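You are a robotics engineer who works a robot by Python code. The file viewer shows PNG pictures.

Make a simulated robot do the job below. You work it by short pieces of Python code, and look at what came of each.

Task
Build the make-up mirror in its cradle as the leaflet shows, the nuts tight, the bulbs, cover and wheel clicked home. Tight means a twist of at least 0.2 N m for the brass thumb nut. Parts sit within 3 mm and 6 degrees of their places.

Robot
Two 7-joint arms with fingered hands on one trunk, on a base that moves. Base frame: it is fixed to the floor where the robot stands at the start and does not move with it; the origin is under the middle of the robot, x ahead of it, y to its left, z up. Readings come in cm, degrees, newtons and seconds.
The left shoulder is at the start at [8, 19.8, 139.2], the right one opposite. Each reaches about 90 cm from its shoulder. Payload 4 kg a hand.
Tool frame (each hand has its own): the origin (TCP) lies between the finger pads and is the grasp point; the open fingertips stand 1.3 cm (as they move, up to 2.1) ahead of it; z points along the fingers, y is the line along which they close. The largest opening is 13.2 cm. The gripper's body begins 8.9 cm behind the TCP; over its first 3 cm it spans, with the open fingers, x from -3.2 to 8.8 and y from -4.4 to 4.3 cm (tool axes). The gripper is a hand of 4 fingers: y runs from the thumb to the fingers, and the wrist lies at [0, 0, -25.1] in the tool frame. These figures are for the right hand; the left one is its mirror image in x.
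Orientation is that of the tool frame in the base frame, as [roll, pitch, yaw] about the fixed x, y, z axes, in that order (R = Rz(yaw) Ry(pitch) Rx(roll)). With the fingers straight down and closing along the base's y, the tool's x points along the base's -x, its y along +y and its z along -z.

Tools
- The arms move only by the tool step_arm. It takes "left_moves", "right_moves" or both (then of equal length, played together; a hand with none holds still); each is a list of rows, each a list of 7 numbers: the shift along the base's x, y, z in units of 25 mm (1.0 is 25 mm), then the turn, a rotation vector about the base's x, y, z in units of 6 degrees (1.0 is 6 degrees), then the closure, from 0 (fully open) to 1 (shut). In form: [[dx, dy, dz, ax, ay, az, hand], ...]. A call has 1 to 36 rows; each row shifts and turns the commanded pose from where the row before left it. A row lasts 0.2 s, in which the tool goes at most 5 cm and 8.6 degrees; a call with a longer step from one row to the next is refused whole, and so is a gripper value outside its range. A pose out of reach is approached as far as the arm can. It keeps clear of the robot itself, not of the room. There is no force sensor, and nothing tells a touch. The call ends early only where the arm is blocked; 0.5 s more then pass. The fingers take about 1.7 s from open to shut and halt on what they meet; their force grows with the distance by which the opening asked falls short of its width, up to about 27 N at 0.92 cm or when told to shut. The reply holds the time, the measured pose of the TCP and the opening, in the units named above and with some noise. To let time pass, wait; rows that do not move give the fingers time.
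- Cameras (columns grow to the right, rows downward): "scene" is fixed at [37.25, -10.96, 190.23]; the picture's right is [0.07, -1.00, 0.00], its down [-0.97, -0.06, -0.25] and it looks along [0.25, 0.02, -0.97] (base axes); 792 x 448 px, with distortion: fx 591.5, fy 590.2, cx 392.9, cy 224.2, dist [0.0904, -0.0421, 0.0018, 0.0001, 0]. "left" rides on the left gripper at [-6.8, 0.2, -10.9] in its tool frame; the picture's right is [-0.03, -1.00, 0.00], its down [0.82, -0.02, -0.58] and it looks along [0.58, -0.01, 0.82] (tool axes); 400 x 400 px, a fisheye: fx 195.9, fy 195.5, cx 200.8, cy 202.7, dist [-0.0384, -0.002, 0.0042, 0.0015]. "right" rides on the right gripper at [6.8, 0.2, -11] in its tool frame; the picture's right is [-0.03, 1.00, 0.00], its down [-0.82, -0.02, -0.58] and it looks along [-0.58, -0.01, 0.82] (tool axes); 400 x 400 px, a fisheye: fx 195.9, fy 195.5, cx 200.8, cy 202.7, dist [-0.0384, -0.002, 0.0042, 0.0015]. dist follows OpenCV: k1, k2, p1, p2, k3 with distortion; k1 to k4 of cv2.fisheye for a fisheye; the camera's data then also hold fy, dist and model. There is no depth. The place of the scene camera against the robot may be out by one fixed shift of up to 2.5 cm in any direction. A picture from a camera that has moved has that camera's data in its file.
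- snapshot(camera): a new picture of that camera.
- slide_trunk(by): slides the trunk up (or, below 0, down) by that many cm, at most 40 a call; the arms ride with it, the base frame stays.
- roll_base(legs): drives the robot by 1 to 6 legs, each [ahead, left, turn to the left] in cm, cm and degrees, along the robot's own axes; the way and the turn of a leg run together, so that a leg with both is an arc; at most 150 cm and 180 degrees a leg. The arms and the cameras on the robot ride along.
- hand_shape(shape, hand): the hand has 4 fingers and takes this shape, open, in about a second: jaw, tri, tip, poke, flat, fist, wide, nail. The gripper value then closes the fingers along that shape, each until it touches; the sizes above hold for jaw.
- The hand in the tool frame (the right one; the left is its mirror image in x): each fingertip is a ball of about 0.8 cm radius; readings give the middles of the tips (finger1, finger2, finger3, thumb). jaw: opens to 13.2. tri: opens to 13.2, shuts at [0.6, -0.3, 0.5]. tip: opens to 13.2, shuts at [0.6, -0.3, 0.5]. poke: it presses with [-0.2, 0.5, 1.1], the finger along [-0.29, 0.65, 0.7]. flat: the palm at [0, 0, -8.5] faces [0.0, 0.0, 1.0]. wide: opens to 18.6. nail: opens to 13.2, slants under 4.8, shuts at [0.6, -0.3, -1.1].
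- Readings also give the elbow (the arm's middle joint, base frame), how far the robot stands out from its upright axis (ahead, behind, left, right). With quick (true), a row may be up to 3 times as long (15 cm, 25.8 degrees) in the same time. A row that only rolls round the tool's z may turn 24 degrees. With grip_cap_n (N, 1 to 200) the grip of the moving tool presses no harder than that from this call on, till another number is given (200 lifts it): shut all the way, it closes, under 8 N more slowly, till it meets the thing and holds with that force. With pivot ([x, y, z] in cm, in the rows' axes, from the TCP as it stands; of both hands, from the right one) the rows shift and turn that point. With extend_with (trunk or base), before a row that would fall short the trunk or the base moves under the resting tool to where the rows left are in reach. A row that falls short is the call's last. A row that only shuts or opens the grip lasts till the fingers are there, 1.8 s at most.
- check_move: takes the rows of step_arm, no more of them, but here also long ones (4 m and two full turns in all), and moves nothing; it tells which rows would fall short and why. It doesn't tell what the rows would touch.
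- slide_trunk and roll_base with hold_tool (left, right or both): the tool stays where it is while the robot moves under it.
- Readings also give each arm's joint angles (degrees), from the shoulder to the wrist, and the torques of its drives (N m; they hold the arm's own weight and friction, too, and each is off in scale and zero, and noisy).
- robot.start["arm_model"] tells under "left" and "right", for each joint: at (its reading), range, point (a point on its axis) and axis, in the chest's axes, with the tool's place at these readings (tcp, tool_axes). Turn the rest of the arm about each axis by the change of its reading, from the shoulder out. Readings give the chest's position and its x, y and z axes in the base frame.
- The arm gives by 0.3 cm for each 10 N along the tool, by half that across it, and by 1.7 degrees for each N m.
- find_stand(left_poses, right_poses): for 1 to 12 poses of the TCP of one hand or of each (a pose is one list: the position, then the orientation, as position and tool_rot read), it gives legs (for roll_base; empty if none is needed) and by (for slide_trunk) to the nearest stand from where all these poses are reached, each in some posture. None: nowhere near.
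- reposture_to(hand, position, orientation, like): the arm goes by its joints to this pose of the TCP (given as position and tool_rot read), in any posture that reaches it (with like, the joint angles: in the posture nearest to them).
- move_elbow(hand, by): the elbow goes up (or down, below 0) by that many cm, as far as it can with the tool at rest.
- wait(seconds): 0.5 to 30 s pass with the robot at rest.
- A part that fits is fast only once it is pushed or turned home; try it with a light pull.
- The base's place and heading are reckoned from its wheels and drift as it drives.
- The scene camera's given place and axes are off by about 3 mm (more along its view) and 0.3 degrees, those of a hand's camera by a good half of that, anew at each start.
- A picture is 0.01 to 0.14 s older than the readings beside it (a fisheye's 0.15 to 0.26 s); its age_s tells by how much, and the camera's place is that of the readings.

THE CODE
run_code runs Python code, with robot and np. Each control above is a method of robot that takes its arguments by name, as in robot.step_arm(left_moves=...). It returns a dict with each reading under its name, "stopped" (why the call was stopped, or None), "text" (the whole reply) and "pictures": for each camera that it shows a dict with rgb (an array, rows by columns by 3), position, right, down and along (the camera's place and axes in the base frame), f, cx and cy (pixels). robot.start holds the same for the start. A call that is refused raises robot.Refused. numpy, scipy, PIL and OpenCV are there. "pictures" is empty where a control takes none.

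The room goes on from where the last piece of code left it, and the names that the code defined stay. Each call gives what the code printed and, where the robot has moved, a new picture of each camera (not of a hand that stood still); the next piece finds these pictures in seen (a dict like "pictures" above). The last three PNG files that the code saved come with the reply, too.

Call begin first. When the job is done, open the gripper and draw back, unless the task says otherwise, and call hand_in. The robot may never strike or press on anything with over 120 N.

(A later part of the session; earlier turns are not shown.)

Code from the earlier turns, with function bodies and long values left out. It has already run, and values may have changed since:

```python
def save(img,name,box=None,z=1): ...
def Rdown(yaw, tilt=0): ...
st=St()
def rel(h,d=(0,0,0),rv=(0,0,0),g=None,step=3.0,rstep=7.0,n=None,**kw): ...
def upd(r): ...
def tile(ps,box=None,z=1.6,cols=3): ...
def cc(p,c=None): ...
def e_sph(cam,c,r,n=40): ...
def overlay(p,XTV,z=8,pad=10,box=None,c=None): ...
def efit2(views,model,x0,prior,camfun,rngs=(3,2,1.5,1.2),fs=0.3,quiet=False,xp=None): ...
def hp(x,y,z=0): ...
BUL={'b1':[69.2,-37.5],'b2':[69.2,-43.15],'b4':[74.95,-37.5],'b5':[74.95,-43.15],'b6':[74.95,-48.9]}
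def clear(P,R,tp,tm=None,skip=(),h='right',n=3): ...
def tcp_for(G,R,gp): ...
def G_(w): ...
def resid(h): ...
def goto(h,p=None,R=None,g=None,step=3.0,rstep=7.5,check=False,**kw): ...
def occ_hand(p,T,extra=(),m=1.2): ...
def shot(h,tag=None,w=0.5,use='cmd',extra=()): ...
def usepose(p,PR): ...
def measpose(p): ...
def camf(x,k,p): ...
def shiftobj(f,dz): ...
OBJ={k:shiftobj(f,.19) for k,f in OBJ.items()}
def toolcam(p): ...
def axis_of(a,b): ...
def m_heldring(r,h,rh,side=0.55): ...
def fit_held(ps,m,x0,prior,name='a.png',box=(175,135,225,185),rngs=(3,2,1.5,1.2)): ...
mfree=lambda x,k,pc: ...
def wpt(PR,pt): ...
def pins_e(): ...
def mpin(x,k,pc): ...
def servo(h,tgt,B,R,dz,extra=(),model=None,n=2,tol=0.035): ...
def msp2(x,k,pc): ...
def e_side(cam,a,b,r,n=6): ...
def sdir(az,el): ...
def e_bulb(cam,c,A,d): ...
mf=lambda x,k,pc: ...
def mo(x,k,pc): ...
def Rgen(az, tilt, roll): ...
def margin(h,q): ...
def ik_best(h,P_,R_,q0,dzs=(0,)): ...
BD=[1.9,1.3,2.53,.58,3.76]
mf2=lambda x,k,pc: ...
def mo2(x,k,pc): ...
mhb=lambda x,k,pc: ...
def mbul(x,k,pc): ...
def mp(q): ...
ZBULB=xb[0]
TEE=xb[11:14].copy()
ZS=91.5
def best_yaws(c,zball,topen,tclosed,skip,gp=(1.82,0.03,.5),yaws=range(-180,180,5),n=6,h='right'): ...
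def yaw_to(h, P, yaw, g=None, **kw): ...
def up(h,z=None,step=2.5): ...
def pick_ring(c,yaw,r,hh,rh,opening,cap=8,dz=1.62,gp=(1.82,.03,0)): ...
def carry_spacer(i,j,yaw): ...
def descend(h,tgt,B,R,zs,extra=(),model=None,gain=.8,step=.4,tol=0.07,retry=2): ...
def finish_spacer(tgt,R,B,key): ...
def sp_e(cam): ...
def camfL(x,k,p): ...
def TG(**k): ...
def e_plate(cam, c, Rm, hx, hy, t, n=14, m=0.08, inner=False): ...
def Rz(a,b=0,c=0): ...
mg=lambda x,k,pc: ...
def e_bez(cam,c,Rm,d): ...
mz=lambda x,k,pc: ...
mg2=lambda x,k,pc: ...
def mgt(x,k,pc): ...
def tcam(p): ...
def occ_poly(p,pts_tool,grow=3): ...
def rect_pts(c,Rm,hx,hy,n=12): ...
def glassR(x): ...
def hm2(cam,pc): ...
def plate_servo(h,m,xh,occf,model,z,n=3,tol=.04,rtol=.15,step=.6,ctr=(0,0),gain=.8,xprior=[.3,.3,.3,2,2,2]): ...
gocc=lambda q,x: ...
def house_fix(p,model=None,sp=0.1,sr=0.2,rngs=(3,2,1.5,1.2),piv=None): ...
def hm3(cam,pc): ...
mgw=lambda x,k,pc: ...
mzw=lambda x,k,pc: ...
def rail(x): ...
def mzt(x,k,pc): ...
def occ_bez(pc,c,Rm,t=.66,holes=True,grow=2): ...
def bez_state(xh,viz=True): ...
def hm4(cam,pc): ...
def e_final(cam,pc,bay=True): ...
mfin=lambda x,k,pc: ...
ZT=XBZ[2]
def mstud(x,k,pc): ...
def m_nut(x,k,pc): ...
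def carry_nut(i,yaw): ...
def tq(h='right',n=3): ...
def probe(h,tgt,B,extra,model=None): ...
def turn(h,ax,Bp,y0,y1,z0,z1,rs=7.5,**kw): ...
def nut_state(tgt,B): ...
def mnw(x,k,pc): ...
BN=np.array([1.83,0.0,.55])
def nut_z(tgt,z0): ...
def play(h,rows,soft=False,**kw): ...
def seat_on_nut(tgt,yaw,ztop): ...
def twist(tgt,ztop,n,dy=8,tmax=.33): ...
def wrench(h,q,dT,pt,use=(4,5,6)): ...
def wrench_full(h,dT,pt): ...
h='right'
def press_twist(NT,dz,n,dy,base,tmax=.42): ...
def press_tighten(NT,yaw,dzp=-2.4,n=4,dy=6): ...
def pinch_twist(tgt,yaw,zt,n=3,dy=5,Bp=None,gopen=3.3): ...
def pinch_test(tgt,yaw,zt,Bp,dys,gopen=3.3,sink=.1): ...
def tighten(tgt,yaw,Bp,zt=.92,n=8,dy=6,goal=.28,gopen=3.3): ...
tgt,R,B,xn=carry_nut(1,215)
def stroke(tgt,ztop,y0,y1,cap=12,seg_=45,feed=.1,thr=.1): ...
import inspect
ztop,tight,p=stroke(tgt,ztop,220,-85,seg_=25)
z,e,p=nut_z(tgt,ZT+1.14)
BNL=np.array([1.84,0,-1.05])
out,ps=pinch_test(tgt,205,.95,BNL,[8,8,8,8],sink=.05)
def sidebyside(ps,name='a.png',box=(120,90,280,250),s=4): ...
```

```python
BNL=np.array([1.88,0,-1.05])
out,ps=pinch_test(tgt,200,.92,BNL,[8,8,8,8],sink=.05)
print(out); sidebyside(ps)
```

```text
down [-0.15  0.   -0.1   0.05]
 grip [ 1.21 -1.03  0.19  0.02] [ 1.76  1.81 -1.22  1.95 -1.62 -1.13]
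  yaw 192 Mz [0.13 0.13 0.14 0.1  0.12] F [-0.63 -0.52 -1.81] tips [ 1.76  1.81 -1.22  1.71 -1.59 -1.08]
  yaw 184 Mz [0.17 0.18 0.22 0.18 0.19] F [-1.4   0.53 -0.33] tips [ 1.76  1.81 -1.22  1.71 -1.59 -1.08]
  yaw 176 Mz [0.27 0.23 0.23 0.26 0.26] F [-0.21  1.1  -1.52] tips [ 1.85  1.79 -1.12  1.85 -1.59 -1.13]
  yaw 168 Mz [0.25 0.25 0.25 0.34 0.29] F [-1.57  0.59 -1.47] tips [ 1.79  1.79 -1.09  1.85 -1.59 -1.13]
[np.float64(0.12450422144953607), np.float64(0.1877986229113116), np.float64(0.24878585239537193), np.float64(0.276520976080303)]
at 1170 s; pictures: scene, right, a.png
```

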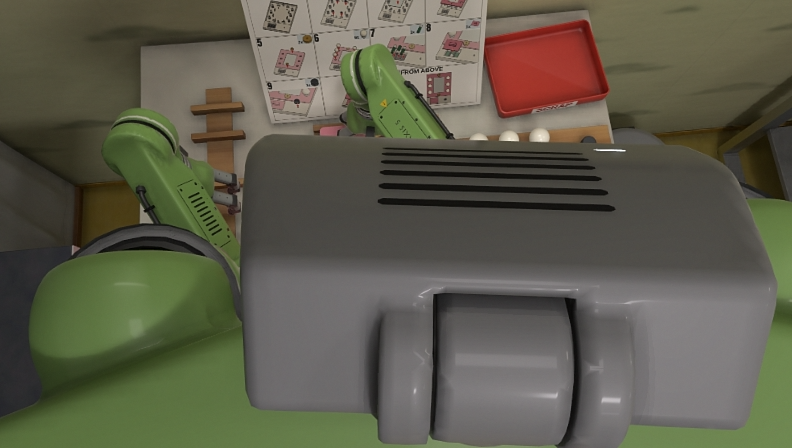

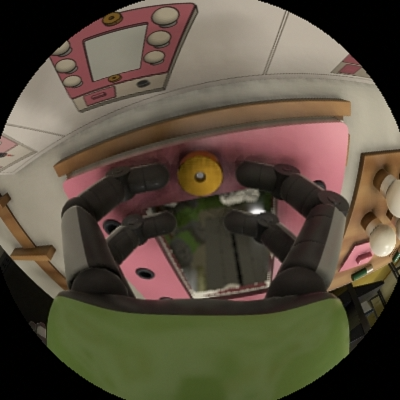

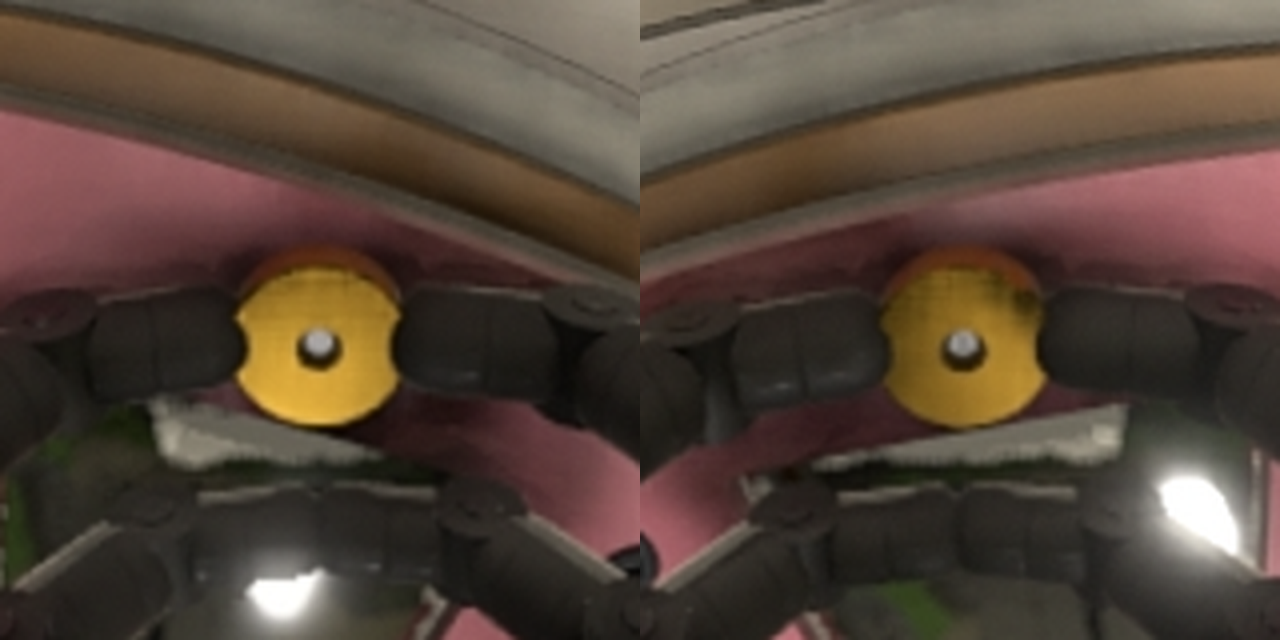

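```python
out,ps=pinch_test(tgt,196,.92,BNL,[6,6,6,6],sink=.05)
print(out); sidebyside(ps,box=(165,140,235,210),s=9)
```

```text
down [-0.2  -0.01  0.55  0.03]
 grip [ 2.83 -1.06 -0.7  -0.15] [ 1.74  1.84 -1.2   2.01 -1.75 -1.18]
  yaw 190 Mz [0.05 0.11 0.04 0.12 0.07] F [-2.47 -2.07  0.41] tips [ 1.74  1.84 -1.2   1.91 -1.65 -1.17]
  yaw 184 Mz [0.04 0.04 0.03 0.01 0.13] F [ 0.   -1.68  0.11] tips [ 1.82  1.86 -1.05  1.91 -1.65 -1.17]
  yaw 178 Mz [0.12 0.1  0.1  0.11 0.1 ] F [-1.22 -0.88 -1.58] tips [ 1.82  1.86 -1.05  1.77 -1.54 -1.09]
  yaw 172 Mz [0.22 0.25 0.29 0.26 0.22] F [-0.03 -1.22 -1.81] tips [ 1.82  1.86 -1.05  1.77 -1.54 -1.09]
[np.float64(0.07942416957066728), np.float64(0.0493965167963563), np.float64(0.10553315094867328), np.float64(0.2481202115528145)]
at 1193 s; pictures: scene, right, a.png
```

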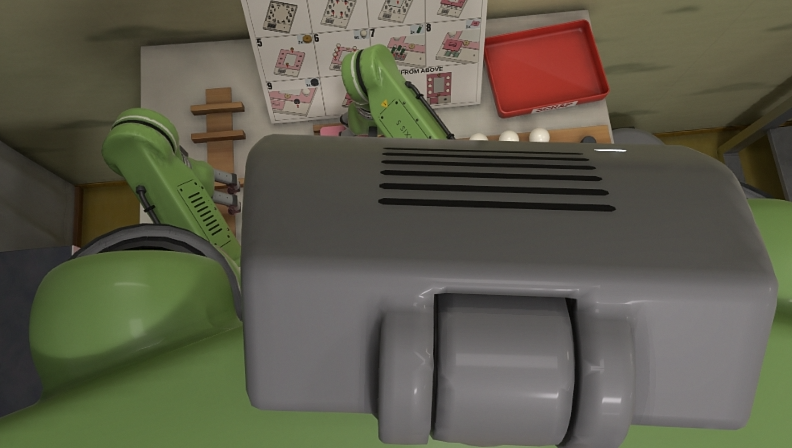

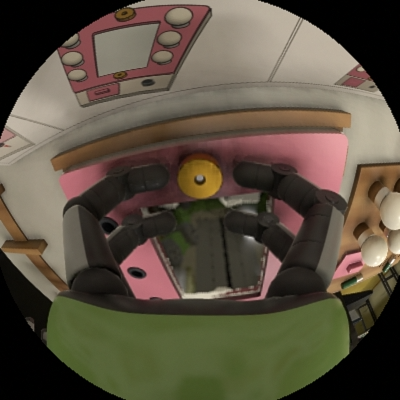

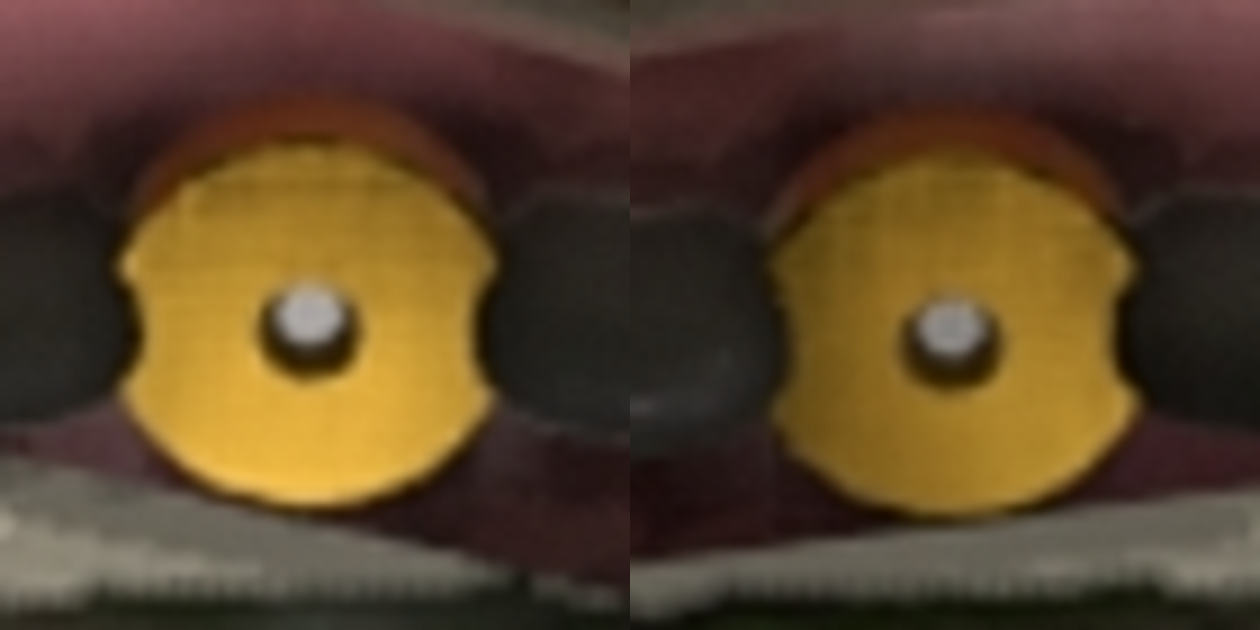

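```python
out,ps=pinch_test(tgt,184,.92,BNL,[5,4,4,4,4,4],sink=.05)
print(out); sidebyside(ps,box=(165,140,235,210),s=9)
```

```text
down [0.03 0.15 0.31 0.02]
 grip [ 2.4  -1.91  0.41  0.09] [ 1.73  1.77 -1.09  1.83 -1.68 -1.13]
  yaw 179 Mz [ 0.07  0.03  0.01 -0.02  0.  ] F [ 2.17 -1.15 -0.43] tips [ 1.8   1.78 -1.22  1.7  -1.69 -1.25]
  yaw 175 Mz [0.16 0.11 0.21 0.2  0.26] F [ 1.05  0.65 -0.48] tips [ 1.76  1.65 -1.08  2.02 -1.58 -1.21]
  yaw 171 Mz [0.3  0.27 0.25 0.3  0.07] F [ 0.36 -0.77  0.89] tips [ 1.76  1.65 -1.08  1.78 -1.73 -1.24]
  yaw 167 Mz [0.27 0.13 0.14 0.11 0.12] F [-1.49  0.05 -0.51] tips [ 1.76  1.65 -1.08  1.72 -1.57 -1.08]
  yaw 163 Mz [0.23 0.23 0.25 0.19 0.28] F [-2.16  0.22  0.73] tips [ 1.76  1.65 -1.08  1.72 -1.57 -1.08]
  yaw 159 Mz [0.22 0.25 0.26 0.33 0.35] F [-1.36 -1.89  1.12] tips [ 1.76  1.65 -1.08  2.01 -1.53 -1.22]
[np.float64(0.01888612017196417), np.float64(0.1874532707942123), np.float64(0.23632688091980128), np.float64(0.15556966608438713), np.float64(0.23437855058272022), np.float64(0.28225723380222567)]
at 1220 s; pictures: scene, right, a.png
```

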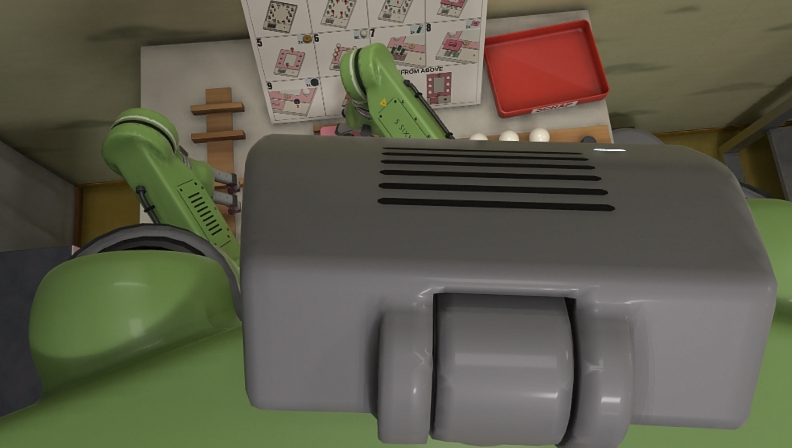

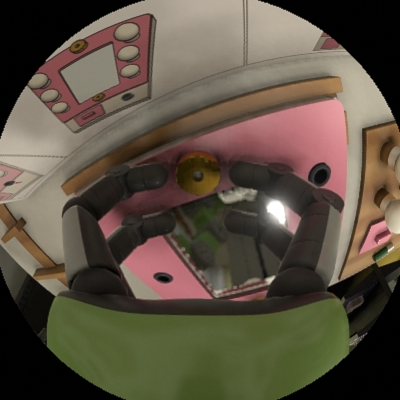

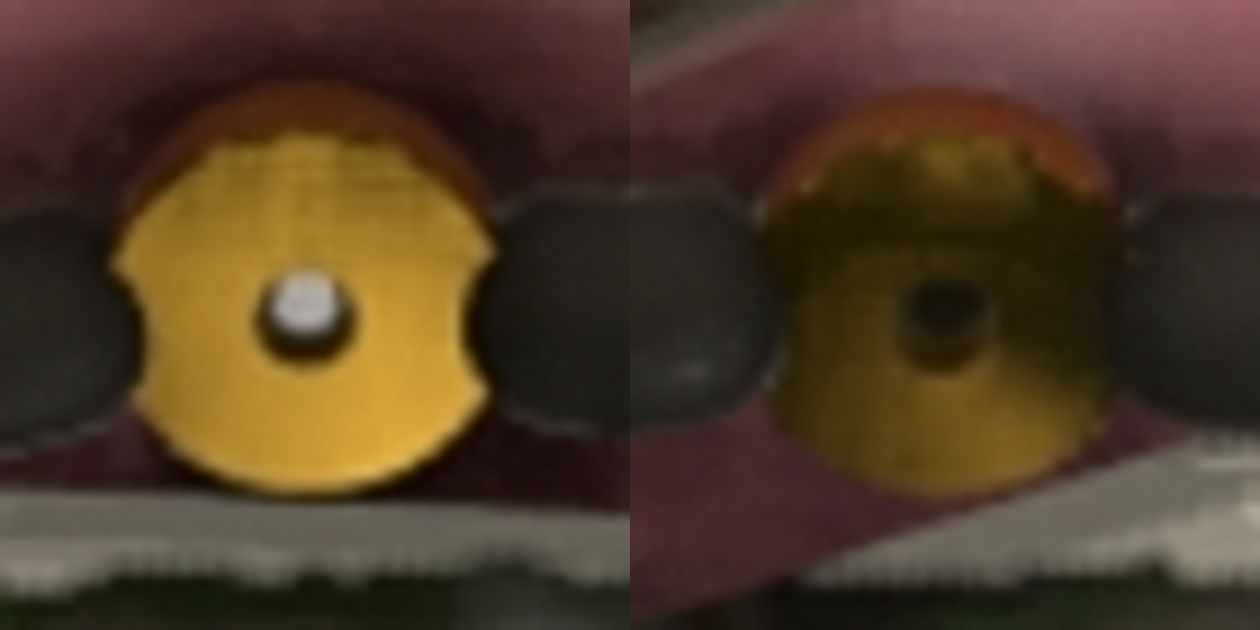

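```python
turn(h,tgt,BNL,st.yaw[h],180,ZT+.95,ZT+2.2,rs=8.4)
z,e,pF=nut_z(tgt,ZT+1.15); print('far',z-ZT,e); st.cmd[h]=pF['true']
R=Rdown(180); goto(h,tcp_for([tgt[0],tgt[1],ZT+2.2],R,BNL),R,step=.5)
z,e,pF=nut_z(tgt,ZT+1.15); print('far',z-ZT,e)
rel(h,[0,0,2]); tn=hp(-10.2,0); 
goto(h,tcp_for([tn[0],tn[1],ZT+4.2],R,BNL),R,step=2.5); goto(h,tcp_for([tn[0],tn[1],ZT+2.7],R,BNL),R,step=1)
z,e,pN=nut_z(tn,ZT+1.15); print('near',z-ZT,e); st.cmd[h]=pN['true']; goto(h,tcp_for([tn[0],tn[1],ZT+2.2],R,BNL),R,step=.5)
z,e,pN=nut_z(tn,ZT+1.15); print('near',z-ZT,e)
sidebyside([pF,pN],box=(165,130,235,200),s=9)
```

```text
far 1.2405361414416802 [-0.02 -0.08 -0.  ]
far 1.2465889205756326 [-0.01  0.06 -0.04]
near 1.2441745695270612 [-0.13  0.11  0.11]
near 1.2192808878149322 [ 0.1  -0.02 -0.02]
at 1228 s; pictures: scene, right, a.png
```

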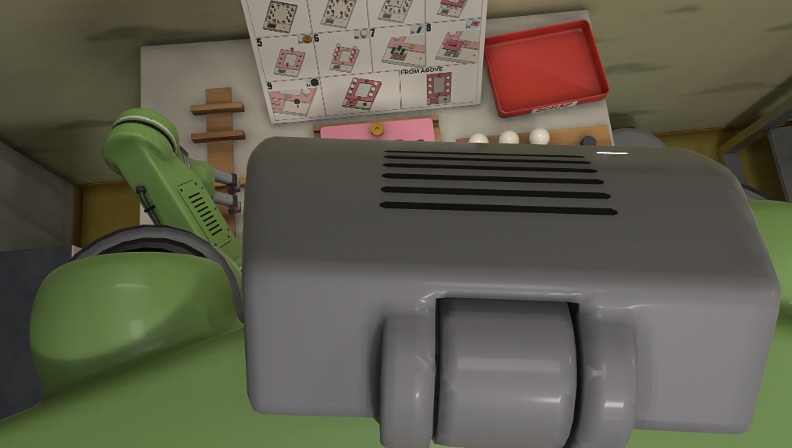

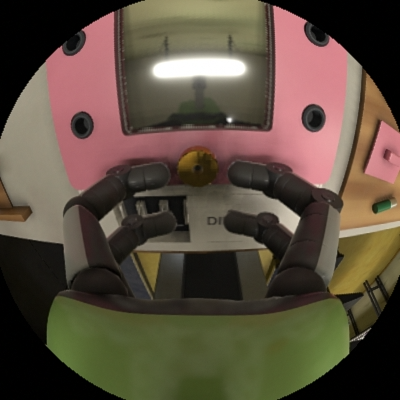

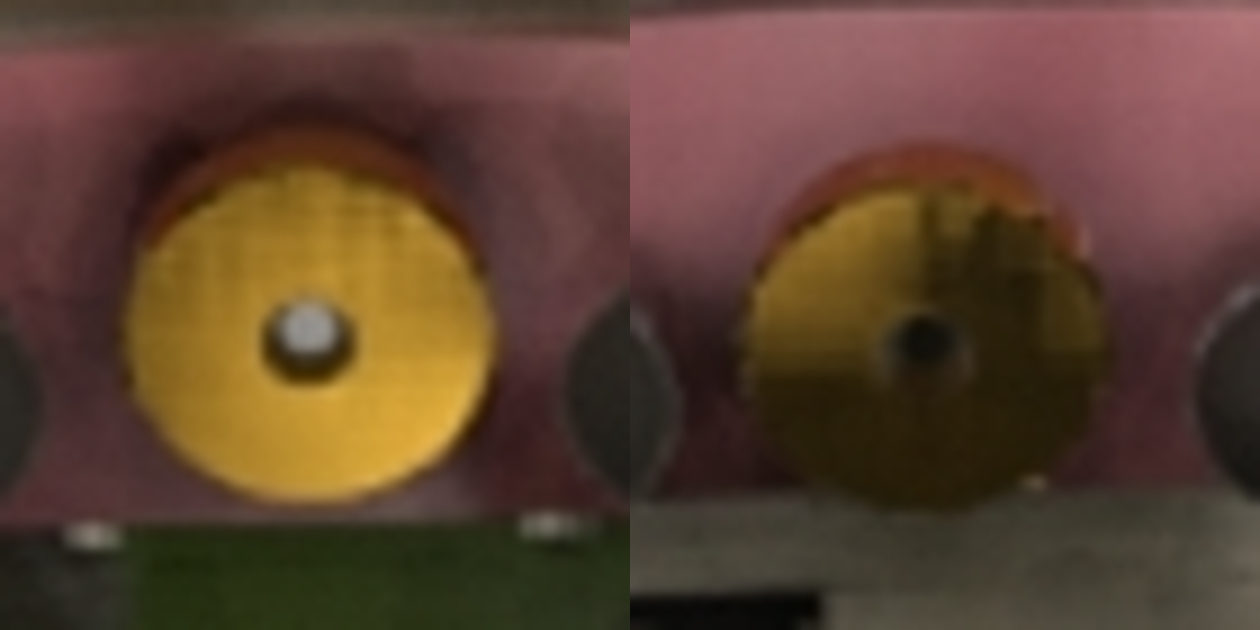

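```python
turn(h,tn,BNL,180,196,ZT+2.2,ZT+1.6,rs=8.4)
out,ps=pinch_test(tn,196,.92,BNL,[6,6,6,6,6,6],sink=.05)
print(out); sidebyside(ps,box=(165,140,235,210),s=9)
```

```text
 down [ 0.03 -0.02  0.29 -0.04]
 grip [ 0.44 -0.37 -0.71 -0.11] [ 1.82  1.34 -1.24  1.93 -1.67 -1.14]
  yaw 190 Mz [0.19 0.23 0.16 0.19 0.16] F [ 0.07  0.13 -1.29] tips [ 1.76  1.38 -1.09  1.84 -1.5  -1.07]
  yaw 184 Mz [0.33 0.33 0.28 0.34 0.27] F [ 0.59  0.31 -2.56] tips [ 1.76  1.38 -1.09  1.84 -1.5  -1.07]
  yaw 178 Mz [0.34 0.32 0.39 0.37 0.34] F [ 0.48 -0.16 -3.32] tips [ 1.76  1.38 -1.09  1.84 -1.5  -1.07]
  yaw 172 Mz [0.41 0.39 0.36 0.31 0.34] F [ 0.4  -0.26 -2.94] tips [ 1.76  1.38 -1.09  1.77 -1.49 -1.14]
  yaw 166 Mz [0.14 0.15 0.09 0.12 0.13] F [-0.76  0.06 -2.29] tips [ 1.76  1.38 -1.09  1.73 -1.44 -1.18]
  yaw 160 Mz [0.18 0.21 0.21 0.2  0.21] F [-1.31  0.19 -3.42] tips [ 1.77  1.28 -1.05  1.73 -1.44 -1.18]
[np.float64(0.18373777096227378), np.float64(0.30809686162321687), np.float64(0.35444622236161555), np.float64(0.3640262018151506), np.float64(0.12380966308671555), np.float64(0.20226720987506325)]
at 1257 s; pictures: scene, right, a.png
```

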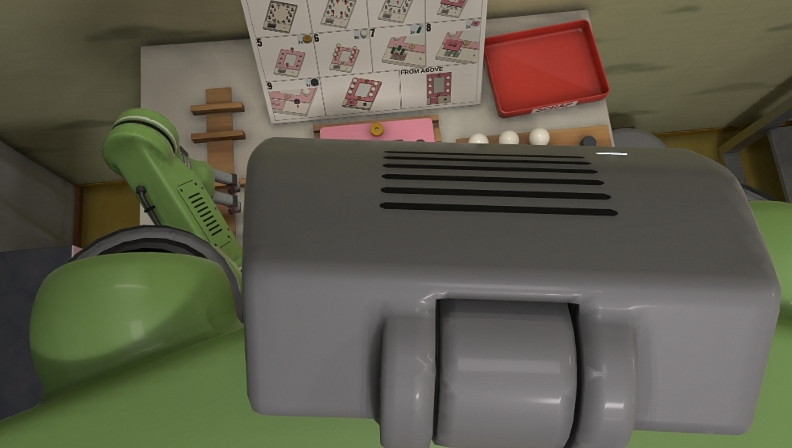

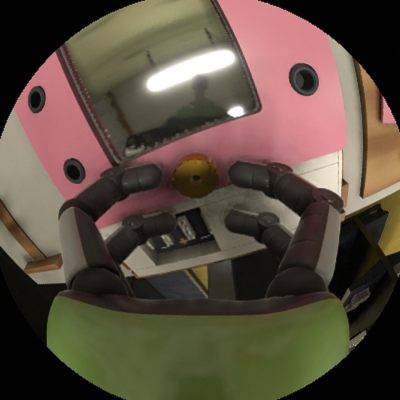

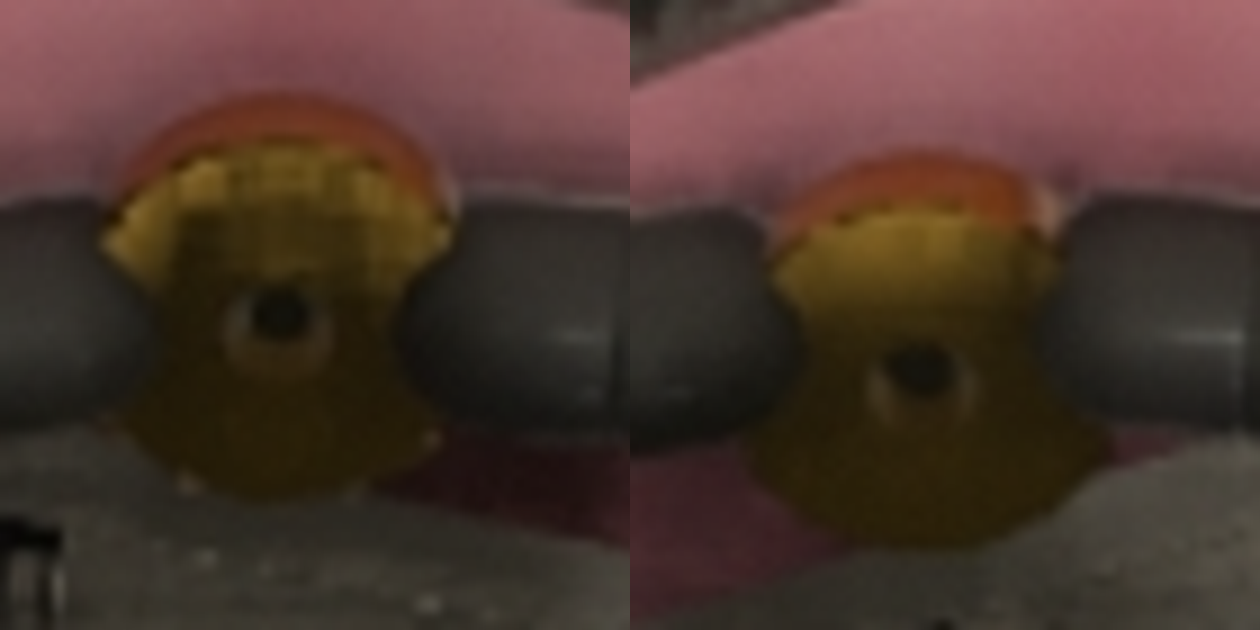

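```python
up(h,ZS)
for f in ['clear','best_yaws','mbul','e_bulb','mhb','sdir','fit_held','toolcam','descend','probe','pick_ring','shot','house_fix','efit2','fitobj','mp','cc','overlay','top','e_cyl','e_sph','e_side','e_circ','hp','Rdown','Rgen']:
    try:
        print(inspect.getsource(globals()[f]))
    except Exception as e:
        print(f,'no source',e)
print(BD,BUL,TEE); print({k:(type(v),) for k,v in OBJ.items()})
```

```text
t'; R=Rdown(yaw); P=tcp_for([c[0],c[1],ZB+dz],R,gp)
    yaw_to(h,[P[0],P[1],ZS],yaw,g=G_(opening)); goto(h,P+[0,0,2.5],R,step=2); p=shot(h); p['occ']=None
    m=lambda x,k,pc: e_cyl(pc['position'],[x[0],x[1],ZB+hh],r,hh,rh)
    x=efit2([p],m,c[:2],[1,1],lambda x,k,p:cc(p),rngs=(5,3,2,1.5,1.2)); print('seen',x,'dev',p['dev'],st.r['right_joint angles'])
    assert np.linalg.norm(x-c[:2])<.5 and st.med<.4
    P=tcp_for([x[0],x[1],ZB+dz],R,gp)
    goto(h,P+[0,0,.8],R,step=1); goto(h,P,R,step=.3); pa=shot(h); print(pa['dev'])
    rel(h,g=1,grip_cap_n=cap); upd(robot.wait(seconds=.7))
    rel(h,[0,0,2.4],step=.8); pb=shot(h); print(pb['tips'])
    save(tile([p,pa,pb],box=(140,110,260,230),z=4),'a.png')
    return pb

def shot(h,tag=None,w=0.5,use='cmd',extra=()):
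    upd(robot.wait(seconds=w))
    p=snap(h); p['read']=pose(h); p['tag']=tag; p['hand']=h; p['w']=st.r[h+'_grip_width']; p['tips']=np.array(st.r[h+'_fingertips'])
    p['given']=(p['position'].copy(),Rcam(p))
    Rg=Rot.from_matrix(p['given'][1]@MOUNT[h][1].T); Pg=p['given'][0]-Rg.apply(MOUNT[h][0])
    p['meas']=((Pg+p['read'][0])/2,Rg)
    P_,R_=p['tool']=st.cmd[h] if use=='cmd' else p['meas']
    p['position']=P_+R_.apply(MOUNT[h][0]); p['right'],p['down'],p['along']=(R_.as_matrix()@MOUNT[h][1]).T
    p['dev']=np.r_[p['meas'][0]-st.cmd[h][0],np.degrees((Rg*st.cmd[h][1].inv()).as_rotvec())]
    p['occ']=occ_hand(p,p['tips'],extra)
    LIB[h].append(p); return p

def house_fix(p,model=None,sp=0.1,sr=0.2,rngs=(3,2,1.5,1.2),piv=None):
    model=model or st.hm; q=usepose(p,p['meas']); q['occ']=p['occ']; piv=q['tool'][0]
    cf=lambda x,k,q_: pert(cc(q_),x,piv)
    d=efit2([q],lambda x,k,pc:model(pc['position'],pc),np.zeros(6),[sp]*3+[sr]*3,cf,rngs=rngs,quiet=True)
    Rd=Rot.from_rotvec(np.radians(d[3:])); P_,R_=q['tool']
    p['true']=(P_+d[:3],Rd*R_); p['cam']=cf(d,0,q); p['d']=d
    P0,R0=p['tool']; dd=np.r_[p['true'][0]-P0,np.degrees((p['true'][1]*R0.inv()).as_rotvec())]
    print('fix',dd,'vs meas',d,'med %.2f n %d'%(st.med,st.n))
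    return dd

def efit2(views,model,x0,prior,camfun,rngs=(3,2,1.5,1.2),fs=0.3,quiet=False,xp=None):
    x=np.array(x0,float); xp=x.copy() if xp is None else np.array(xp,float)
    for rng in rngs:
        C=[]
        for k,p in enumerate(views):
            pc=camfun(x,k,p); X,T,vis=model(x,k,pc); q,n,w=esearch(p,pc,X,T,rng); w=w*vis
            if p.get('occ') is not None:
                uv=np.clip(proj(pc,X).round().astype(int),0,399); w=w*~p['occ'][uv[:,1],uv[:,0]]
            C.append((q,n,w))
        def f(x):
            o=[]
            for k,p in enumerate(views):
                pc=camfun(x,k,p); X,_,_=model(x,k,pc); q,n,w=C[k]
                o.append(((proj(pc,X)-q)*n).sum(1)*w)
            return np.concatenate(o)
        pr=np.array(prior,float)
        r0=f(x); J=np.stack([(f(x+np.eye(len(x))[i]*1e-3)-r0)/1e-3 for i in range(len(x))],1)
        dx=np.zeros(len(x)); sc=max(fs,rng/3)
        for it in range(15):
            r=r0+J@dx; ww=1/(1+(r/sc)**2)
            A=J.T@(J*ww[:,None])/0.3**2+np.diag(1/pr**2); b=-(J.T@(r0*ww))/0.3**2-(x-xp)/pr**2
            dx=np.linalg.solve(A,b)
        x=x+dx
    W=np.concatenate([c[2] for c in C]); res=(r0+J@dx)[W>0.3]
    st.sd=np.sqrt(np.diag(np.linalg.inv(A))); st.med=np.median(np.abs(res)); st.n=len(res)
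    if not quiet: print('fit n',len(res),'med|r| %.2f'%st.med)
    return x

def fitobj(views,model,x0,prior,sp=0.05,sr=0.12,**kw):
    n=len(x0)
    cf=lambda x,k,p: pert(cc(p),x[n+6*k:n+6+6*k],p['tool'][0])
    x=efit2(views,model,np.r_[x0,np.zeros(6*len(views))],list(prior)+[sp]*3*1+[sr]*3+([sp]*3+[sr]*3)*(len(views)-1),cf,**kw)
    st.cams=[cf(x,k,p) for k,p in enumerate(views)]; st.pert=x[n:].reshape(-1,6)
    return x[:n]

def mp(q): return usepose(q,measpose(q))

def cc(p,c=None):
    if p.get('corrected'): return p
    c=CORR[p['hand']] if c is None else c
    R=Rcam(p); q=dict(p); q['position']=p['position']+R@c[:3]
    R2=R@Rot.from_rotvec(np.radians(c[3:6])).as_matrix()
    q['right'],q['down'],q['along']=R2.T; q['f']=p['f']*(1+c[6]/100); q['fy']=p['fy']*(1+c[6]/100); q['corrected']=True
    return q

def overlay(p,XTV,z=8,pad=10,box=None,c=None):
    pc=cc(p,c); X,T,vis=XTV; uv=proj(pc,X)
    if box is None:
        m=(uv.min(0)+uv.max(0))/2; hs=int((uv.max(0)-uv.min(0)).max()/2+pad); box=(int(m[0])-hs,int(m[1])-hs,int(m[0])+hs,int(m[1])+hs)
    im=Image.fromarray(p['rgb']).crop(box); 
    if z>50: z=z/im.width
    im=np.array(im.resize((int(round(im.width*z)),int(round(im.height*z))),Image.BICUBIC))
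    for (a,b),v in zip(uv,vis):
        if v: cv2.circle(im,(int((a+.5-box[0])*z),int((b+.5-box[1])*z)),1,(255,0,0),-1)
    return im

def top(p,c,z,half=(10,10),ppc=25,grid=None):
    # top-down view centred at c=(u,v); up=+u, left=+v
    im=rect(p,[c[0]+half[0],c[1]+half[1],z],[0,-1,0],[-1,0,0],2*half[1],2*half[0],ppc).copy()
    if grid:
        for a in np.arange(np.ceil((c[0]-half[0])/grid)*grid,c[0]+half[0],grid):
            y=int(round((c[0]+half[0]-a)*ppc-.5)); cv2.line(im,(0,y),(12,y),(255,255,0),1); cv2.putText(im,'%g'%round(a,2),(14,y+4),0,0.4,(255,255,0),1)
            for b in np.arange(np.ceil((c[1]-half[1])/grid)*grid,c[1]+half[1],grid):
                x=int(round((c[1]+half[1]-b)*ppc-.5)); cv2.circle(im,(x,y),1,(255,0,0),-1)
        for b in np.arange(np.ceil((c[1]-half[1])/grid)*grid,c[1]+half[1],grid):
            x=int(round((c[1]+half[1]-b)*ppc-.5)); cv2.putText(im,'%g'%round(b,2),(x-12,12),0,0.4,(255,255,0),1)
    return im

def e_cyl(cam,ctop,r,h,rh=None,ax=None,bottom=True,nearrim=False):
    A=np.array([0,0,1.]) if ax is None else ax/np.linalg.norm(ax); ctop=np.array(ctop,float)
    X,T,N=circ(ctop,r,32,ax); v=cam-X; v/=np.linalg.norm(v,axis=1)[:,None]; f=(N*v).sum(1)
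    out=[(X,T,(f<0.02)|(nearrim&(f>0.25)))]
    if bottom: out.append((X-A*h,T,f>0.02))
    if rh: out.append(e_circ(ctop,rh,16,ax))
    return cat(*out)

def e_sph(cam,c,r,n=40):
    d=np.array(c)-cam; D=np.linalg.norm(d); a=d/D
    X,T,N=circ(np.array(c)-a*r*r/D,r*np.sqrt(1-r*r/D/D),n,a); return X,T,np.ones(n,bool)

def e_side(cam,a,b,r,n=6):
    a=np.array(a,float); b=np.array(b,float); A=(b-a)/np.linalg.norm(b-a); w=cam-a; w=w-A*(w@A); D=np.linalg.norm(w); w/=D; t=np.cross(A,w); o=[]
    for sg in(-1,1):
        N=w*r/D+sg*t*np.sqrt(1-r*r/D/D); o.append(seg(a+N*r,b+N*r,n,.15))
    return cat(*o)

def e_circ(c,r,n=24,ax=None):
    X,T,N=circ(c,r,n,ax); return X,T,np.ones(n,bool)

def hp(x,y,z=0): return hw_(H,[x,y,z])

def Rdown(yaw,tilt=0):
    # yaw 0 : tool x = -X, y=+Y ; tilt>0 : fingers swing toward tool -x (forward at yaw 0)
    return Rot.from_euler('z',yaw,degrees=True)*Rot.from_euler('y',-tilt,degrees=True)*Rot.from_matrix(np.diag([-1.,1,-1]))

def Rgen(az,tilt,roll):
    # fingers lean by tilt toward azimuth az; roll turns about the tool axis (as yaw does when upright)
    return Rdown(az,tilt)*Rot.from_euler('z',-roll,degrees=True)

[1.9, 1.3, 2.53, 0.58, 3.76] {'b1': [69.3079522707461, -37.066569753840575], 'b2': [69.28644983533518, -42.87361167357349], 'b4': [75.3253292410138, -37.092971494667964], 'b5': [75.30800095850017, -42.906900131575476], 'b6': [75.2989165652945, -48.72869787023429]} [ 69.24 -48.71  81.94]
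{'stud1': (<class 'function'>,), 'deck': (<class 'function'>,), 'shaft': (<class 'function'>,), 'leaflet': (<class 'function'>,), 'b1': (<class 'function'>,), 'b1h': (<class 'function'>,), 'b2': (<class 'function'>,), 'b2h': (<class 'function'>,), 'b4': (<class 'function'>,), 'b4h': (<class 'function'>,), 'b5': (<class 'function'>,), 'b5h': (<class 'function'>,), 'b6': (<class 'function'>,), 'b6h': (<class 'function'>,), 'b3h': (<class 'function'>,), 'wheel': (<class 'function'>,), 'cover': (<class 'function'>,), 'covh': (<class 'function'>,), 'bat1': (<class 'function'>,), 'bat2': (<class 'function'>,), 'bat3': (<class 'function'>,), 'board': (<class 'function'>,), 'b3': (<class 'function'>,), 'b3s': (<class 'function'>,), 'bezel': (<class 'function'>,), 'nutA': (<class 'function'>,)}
at 1258 s; pictures: scene, right
```

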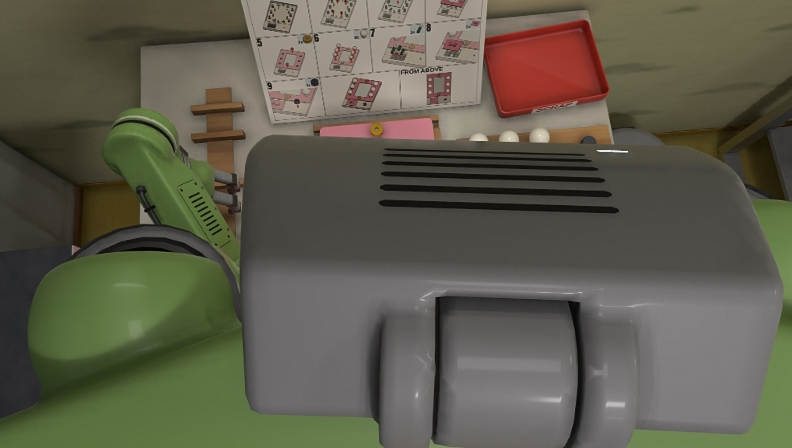

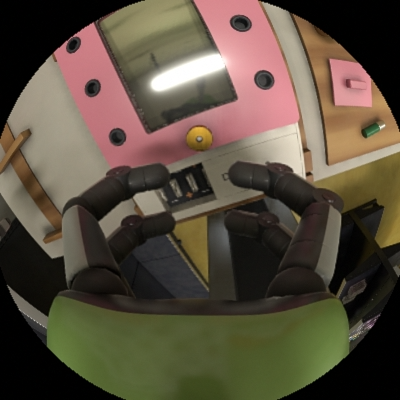

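```python
upd(robot.hand_shape(shape='jaw',hand='right')); st.grip[h]=0
rel(h,g=G_(4.0)); print(st.r['right_fingertips'],st.r['right_joint angles'])
def yaw_scan(c,skip,zb=ZBULB,to=2.6,yaws=range(-90,250,10)):
    o=[]
    for yaw in yaws:
        R=Rdown(yaw); P=tcp_for([c[0],c[1],zb],R,(0,0,.5))
        o.append((yaw,min(clear(P,R,to,skip=skip)[0],clear(P,R,2.0,skip=skip)[0],clear(P+[0,0,1],R,to,skip=skip)[0])))
    return o
for k,c in BUL.items():
    print(k,[(y,d[0]) for y,d in yaw_scan(c,(k,k+'h'),yaws=range(0,180,15))])
```

```text
[[1.83, 2.72, 0.43], [-1.8, 2.66, 0.5], [-1.71, -2.76, 0.52], [1.78, -2.74, 0.5]] [-48.7, -34.9, 55.1, 86.3, 129.1, 135.4, -72.6]
b1 [(0, -0.03), (15, -0.82), (30, -0.82), (45, -0.2), (60, -0.69), (75, -0.68), (90, 0.08), (105, -0.7), (120, -0.67), (135, -0.22), (150, -0.84), (165, -0.8)]
b2 [(0, -0.03), (15, -0.82), (30, -0.82), (45, -0.2), (60, -0.68), (75, -0.68), (90, 0.07), (105, -0.7), (120, -0.67), (135, -0.22), (150, -0.84), (165, -0.8)]
b4 [(0, -0.02), (15, -0.81), (30, -0.82), (45, -0.2), (60, -0.69), (75, -0.68), (90, 0.08), (105, -0.7), (120, -0.67), (135, -0.21), (150, -0.83), (165, -0.8)]
b5 [(0, -0.02), (15, -0.81), (30, -0.82), (45, -0.2), (60, -0.68), (75, -0.68), (90, 0.07), (105, -0.7), (120, -0.67), (135, -0.21), (150, -0.83), (165, -0.8)]
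b6 [(0, -0.01), (15, -0.8), (30, -0.82), (45, -0.2), (60, -0.06), (75, 0.02), (90, 0.65), (105, 0.01), (120, -0.06), (135, -0.2), (150, -0.82), (165, -0.8)]
at 1261 s; pictures: scene, right
```

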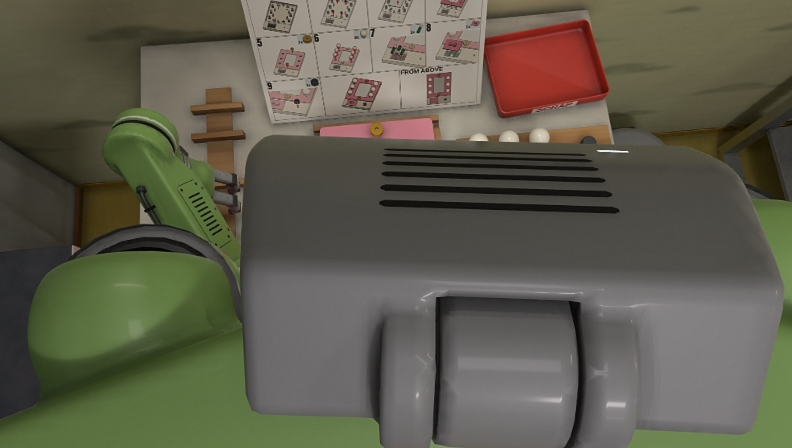

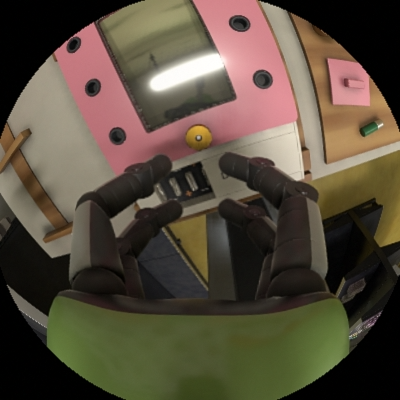

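```python
GB=np.array([0,0,.5])
def globe_fit(p,c,zs=.03,cam=None,hide=()):
    def m(x,k,pc):
        cm=pc['position']; X,T,v=e_sph(cm,x[:3],1.9,48); v=(X[:,2]-x[2])>-.8
        return X,T,v
    pc=cam or cc(p); q=dict(pc); q['occ']=p['occ']
    x=efit2([q],m,c,[1,1,zs],lambda x,k,p:p,rngs=(6,4,2.5,1.5,1.2),quiet=True)
    return x,overlay(q,m(x,0,q),z=420,pad=25)
def over_bulb(k,yaw,R=None,w=3.6):
    c=np.array([*BUL[k],ZBULB]); R=R or Rdown(yaw); P=tcp_for(c,R,GB)
    yaw_to(h,[P[0],P[1],ZS],yaw,g=G_(w)); goto(h,P+[0,0,4.2],R,step=1.5)
    p=shot(h); x,im=globe_fit(p,c); print('globe',x,'d',x-c,'med %.2f n %d'%(st.med,st.n),'dev',p['dev'],st.r['right_joint angles'])
    return x,im,p
yaw_to(h,[68,-30,ZS],120,g=G_(3.6))
x,im,p=over_bulb('b6',90); save(im,'a.png')
```

```text
globe [ 75.42 -48.53  84.66] d [0.12 0.2  0.09] med 0.23 n 48 dev [-0.11 -0.19 -0.13 -0.15  0.22 -0.11] [13.4, -15.2, 45.8, 72.8, 132.7, 130.2, -61.0]
at 1267 s; pictures: scene, right, a.png
```

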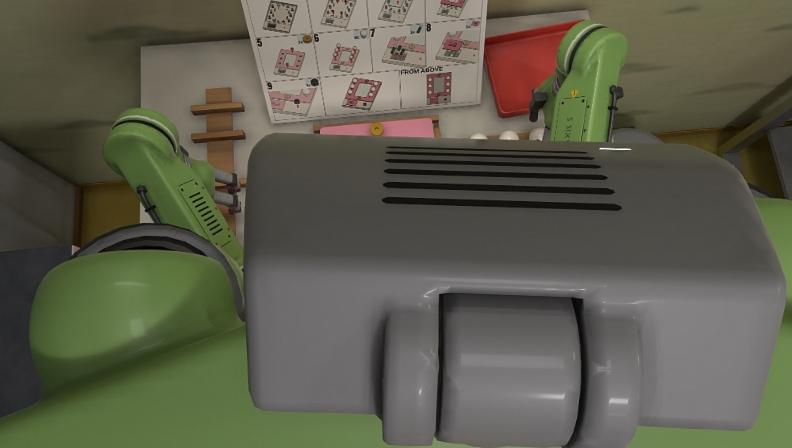

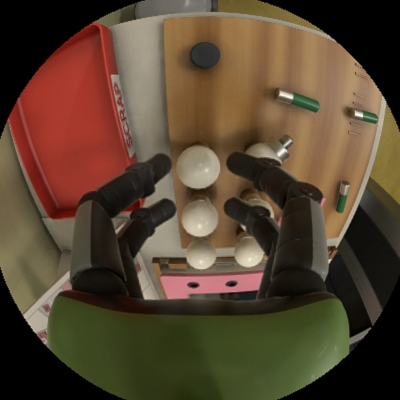

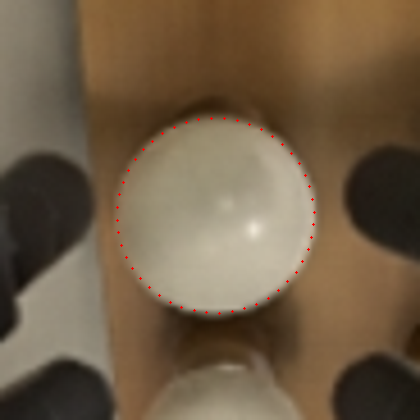

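```python
def down_bulb(x,R,dzs=(2.0,0.0)):
    ims=[]
    for dz in dzs:
        goto(h,tcp_for(x+[0,0,dz],R,GB),R,step=.7); p=shot(h); x2,im=globe_fit(p,x,zs=.02); ims.append(im)
        print(' dz',dz,'globe',x2,'d',x2-x,'med %.2f n %d'%(st.med,st.n),'dev',p['dev']); x=np.r_[x2[:2],x[2]]
    return x,ims,p
R=Rdown(90); x,ims,p=down_bulb(x,R); print(p['tips']); save(np.hstack(ims),'a.png')
```

```text
dz 2.0 globe [ 75.14 -48.68  84.67] d [-0.28 -0.16  0.01] med 0.10 n 42 dev [ 0.08 -0.03 -0.08 -0.07  0.27 -0.15]
 dz 0.0 globe [ 75.2  -48.59  84.69] d [0.06 0.1  0.03] med 0.17 n 38 dev [-0.01 -0.13 -0.11 -0.13  0.21 -0.22]
[[ 1.83  2.64  0.54]
 [-1.83  2.53  0.47]
 [-1.8  -2.56  0.47]
 [ 1.77 -2.56  0.56]]
at 1270 s; pictures: scene, right, a.png
```

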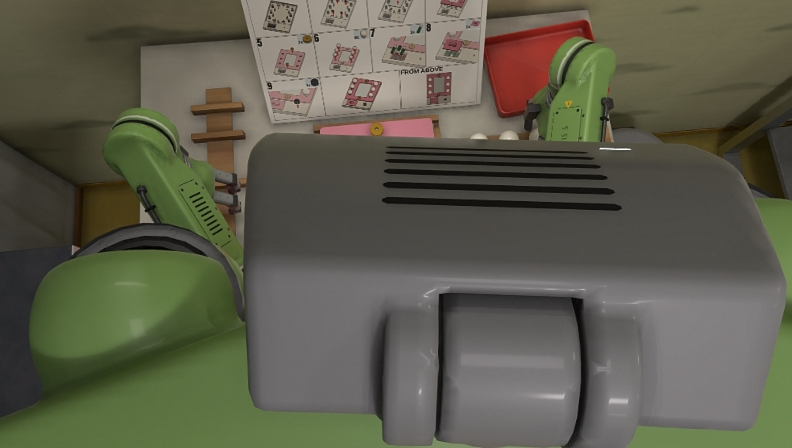

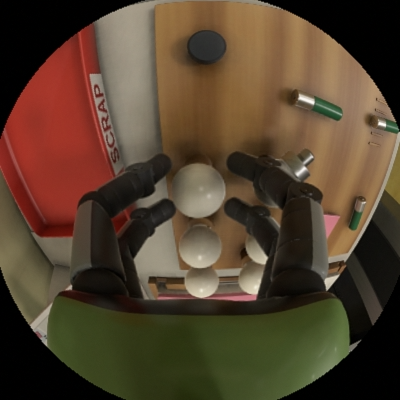

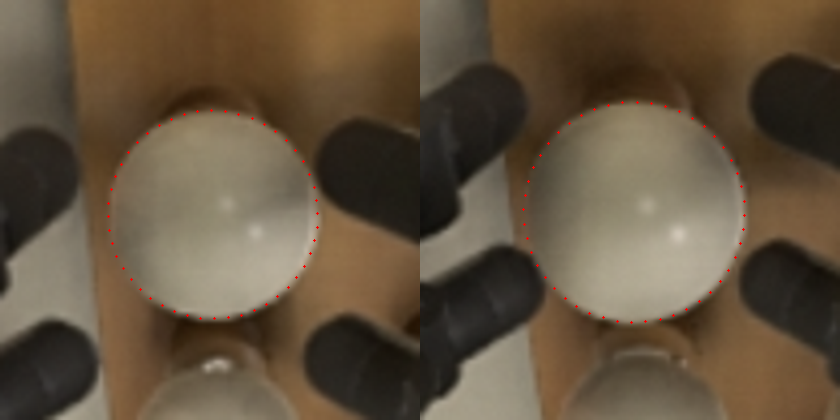

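```python
def grab_bulb(x,R,cap=12):
    goto(h,tcp_for(x,R,GB),R,step=.3); pa=shot(h)
    rel(h,g=1,grip_cap_n=cap); pb=shot(h,w=.7); print(pb['tips'].ravel())
    rel(h,[0,0,2.4],step=.6); up(h,ZS,step=1.5); pc_=shot(h); print(pc_['tips'].ravel())
    return pa,pb,pc_
def mheld(x,k,pc):
    A=np.array([x[3],x[4],1.]); A/=np.linalg.norm(A); return e_bulb(pc['position'],x[:3],A,BD)
pa,pb,pc_=grab_bulb(x,R)
save(tile([pa,pb,pc_],box=(150,140,250,240),z=4),'b.png')
xh=fit_held([pc_],mheld,[0,0,.5,0,0],[.3,.3,.2,.1,.1],box=(160,150,240,230))
```

```text
[ 1.74  1.59  0.53 -1.77  1.6   0.44 -1.72 -1.51  0.5   1.88 -1.15  0.5 ]
[ 1.84  1.46  0.4  -1.77  1.6   0.44 -1.73 -1.39  0.46  1.88 -1.15  0.5 ]
fit n 47 med|r| 0.20
held [-0.01  0.17  0.34 -0.   -0.04] sd [0.02 0.01 0.02 0.01 0.01]
at 1276 s; pictures: scene, right, b.png, a.png
```

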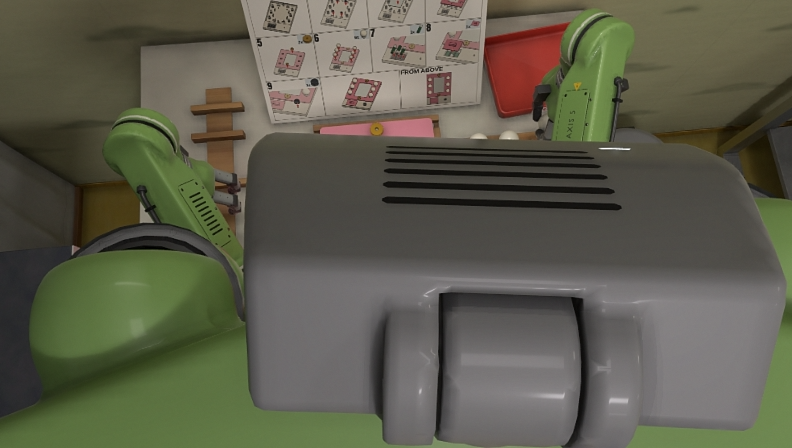

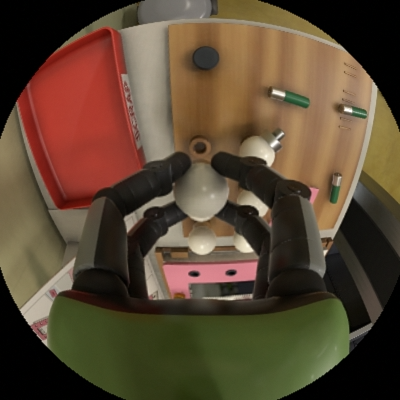

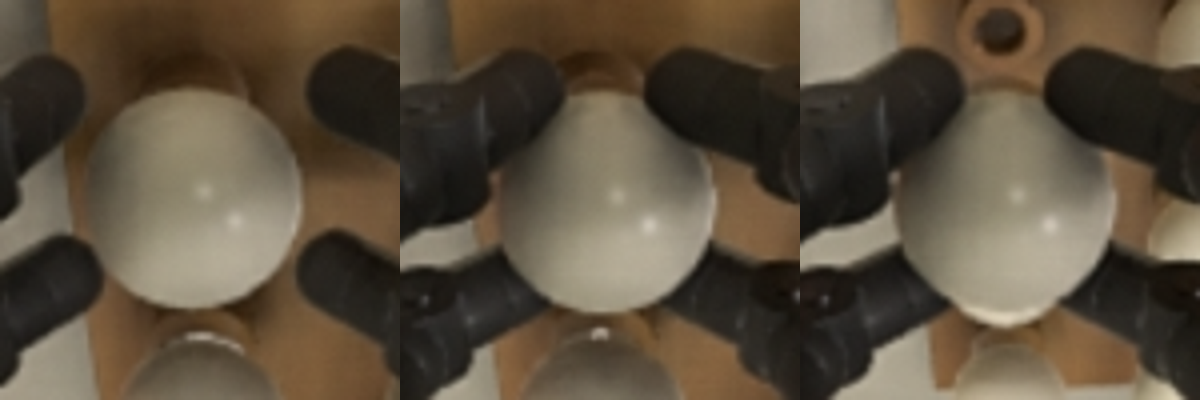

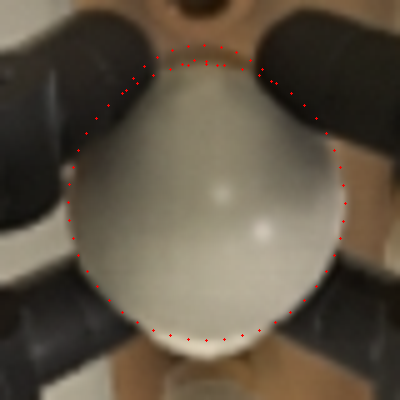

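```python
st.cmd['left']=shot('left',use='meas')['meas']
print(st.cmd['left'][0],st.r['left_joint angles'])
RL=Rdown(90,-42)
print(goto('left',[72,5,94],RL,g=0.1,check=True))
```

```text
[66.02 12.22 92.09] [26.3, -24.9, 39.1, 98.2, 120.4, 148.8, 3.8]
every row is in reach
left fingertips at the last pose, as now bent (base frame): [[65.9, 16.4, 92.4], [66.3, 13.8, 94.8], [74.7, 15.1, 94.8], [74.3, 17.8, 92.4]]
at 1277 s; pictures: scene
```

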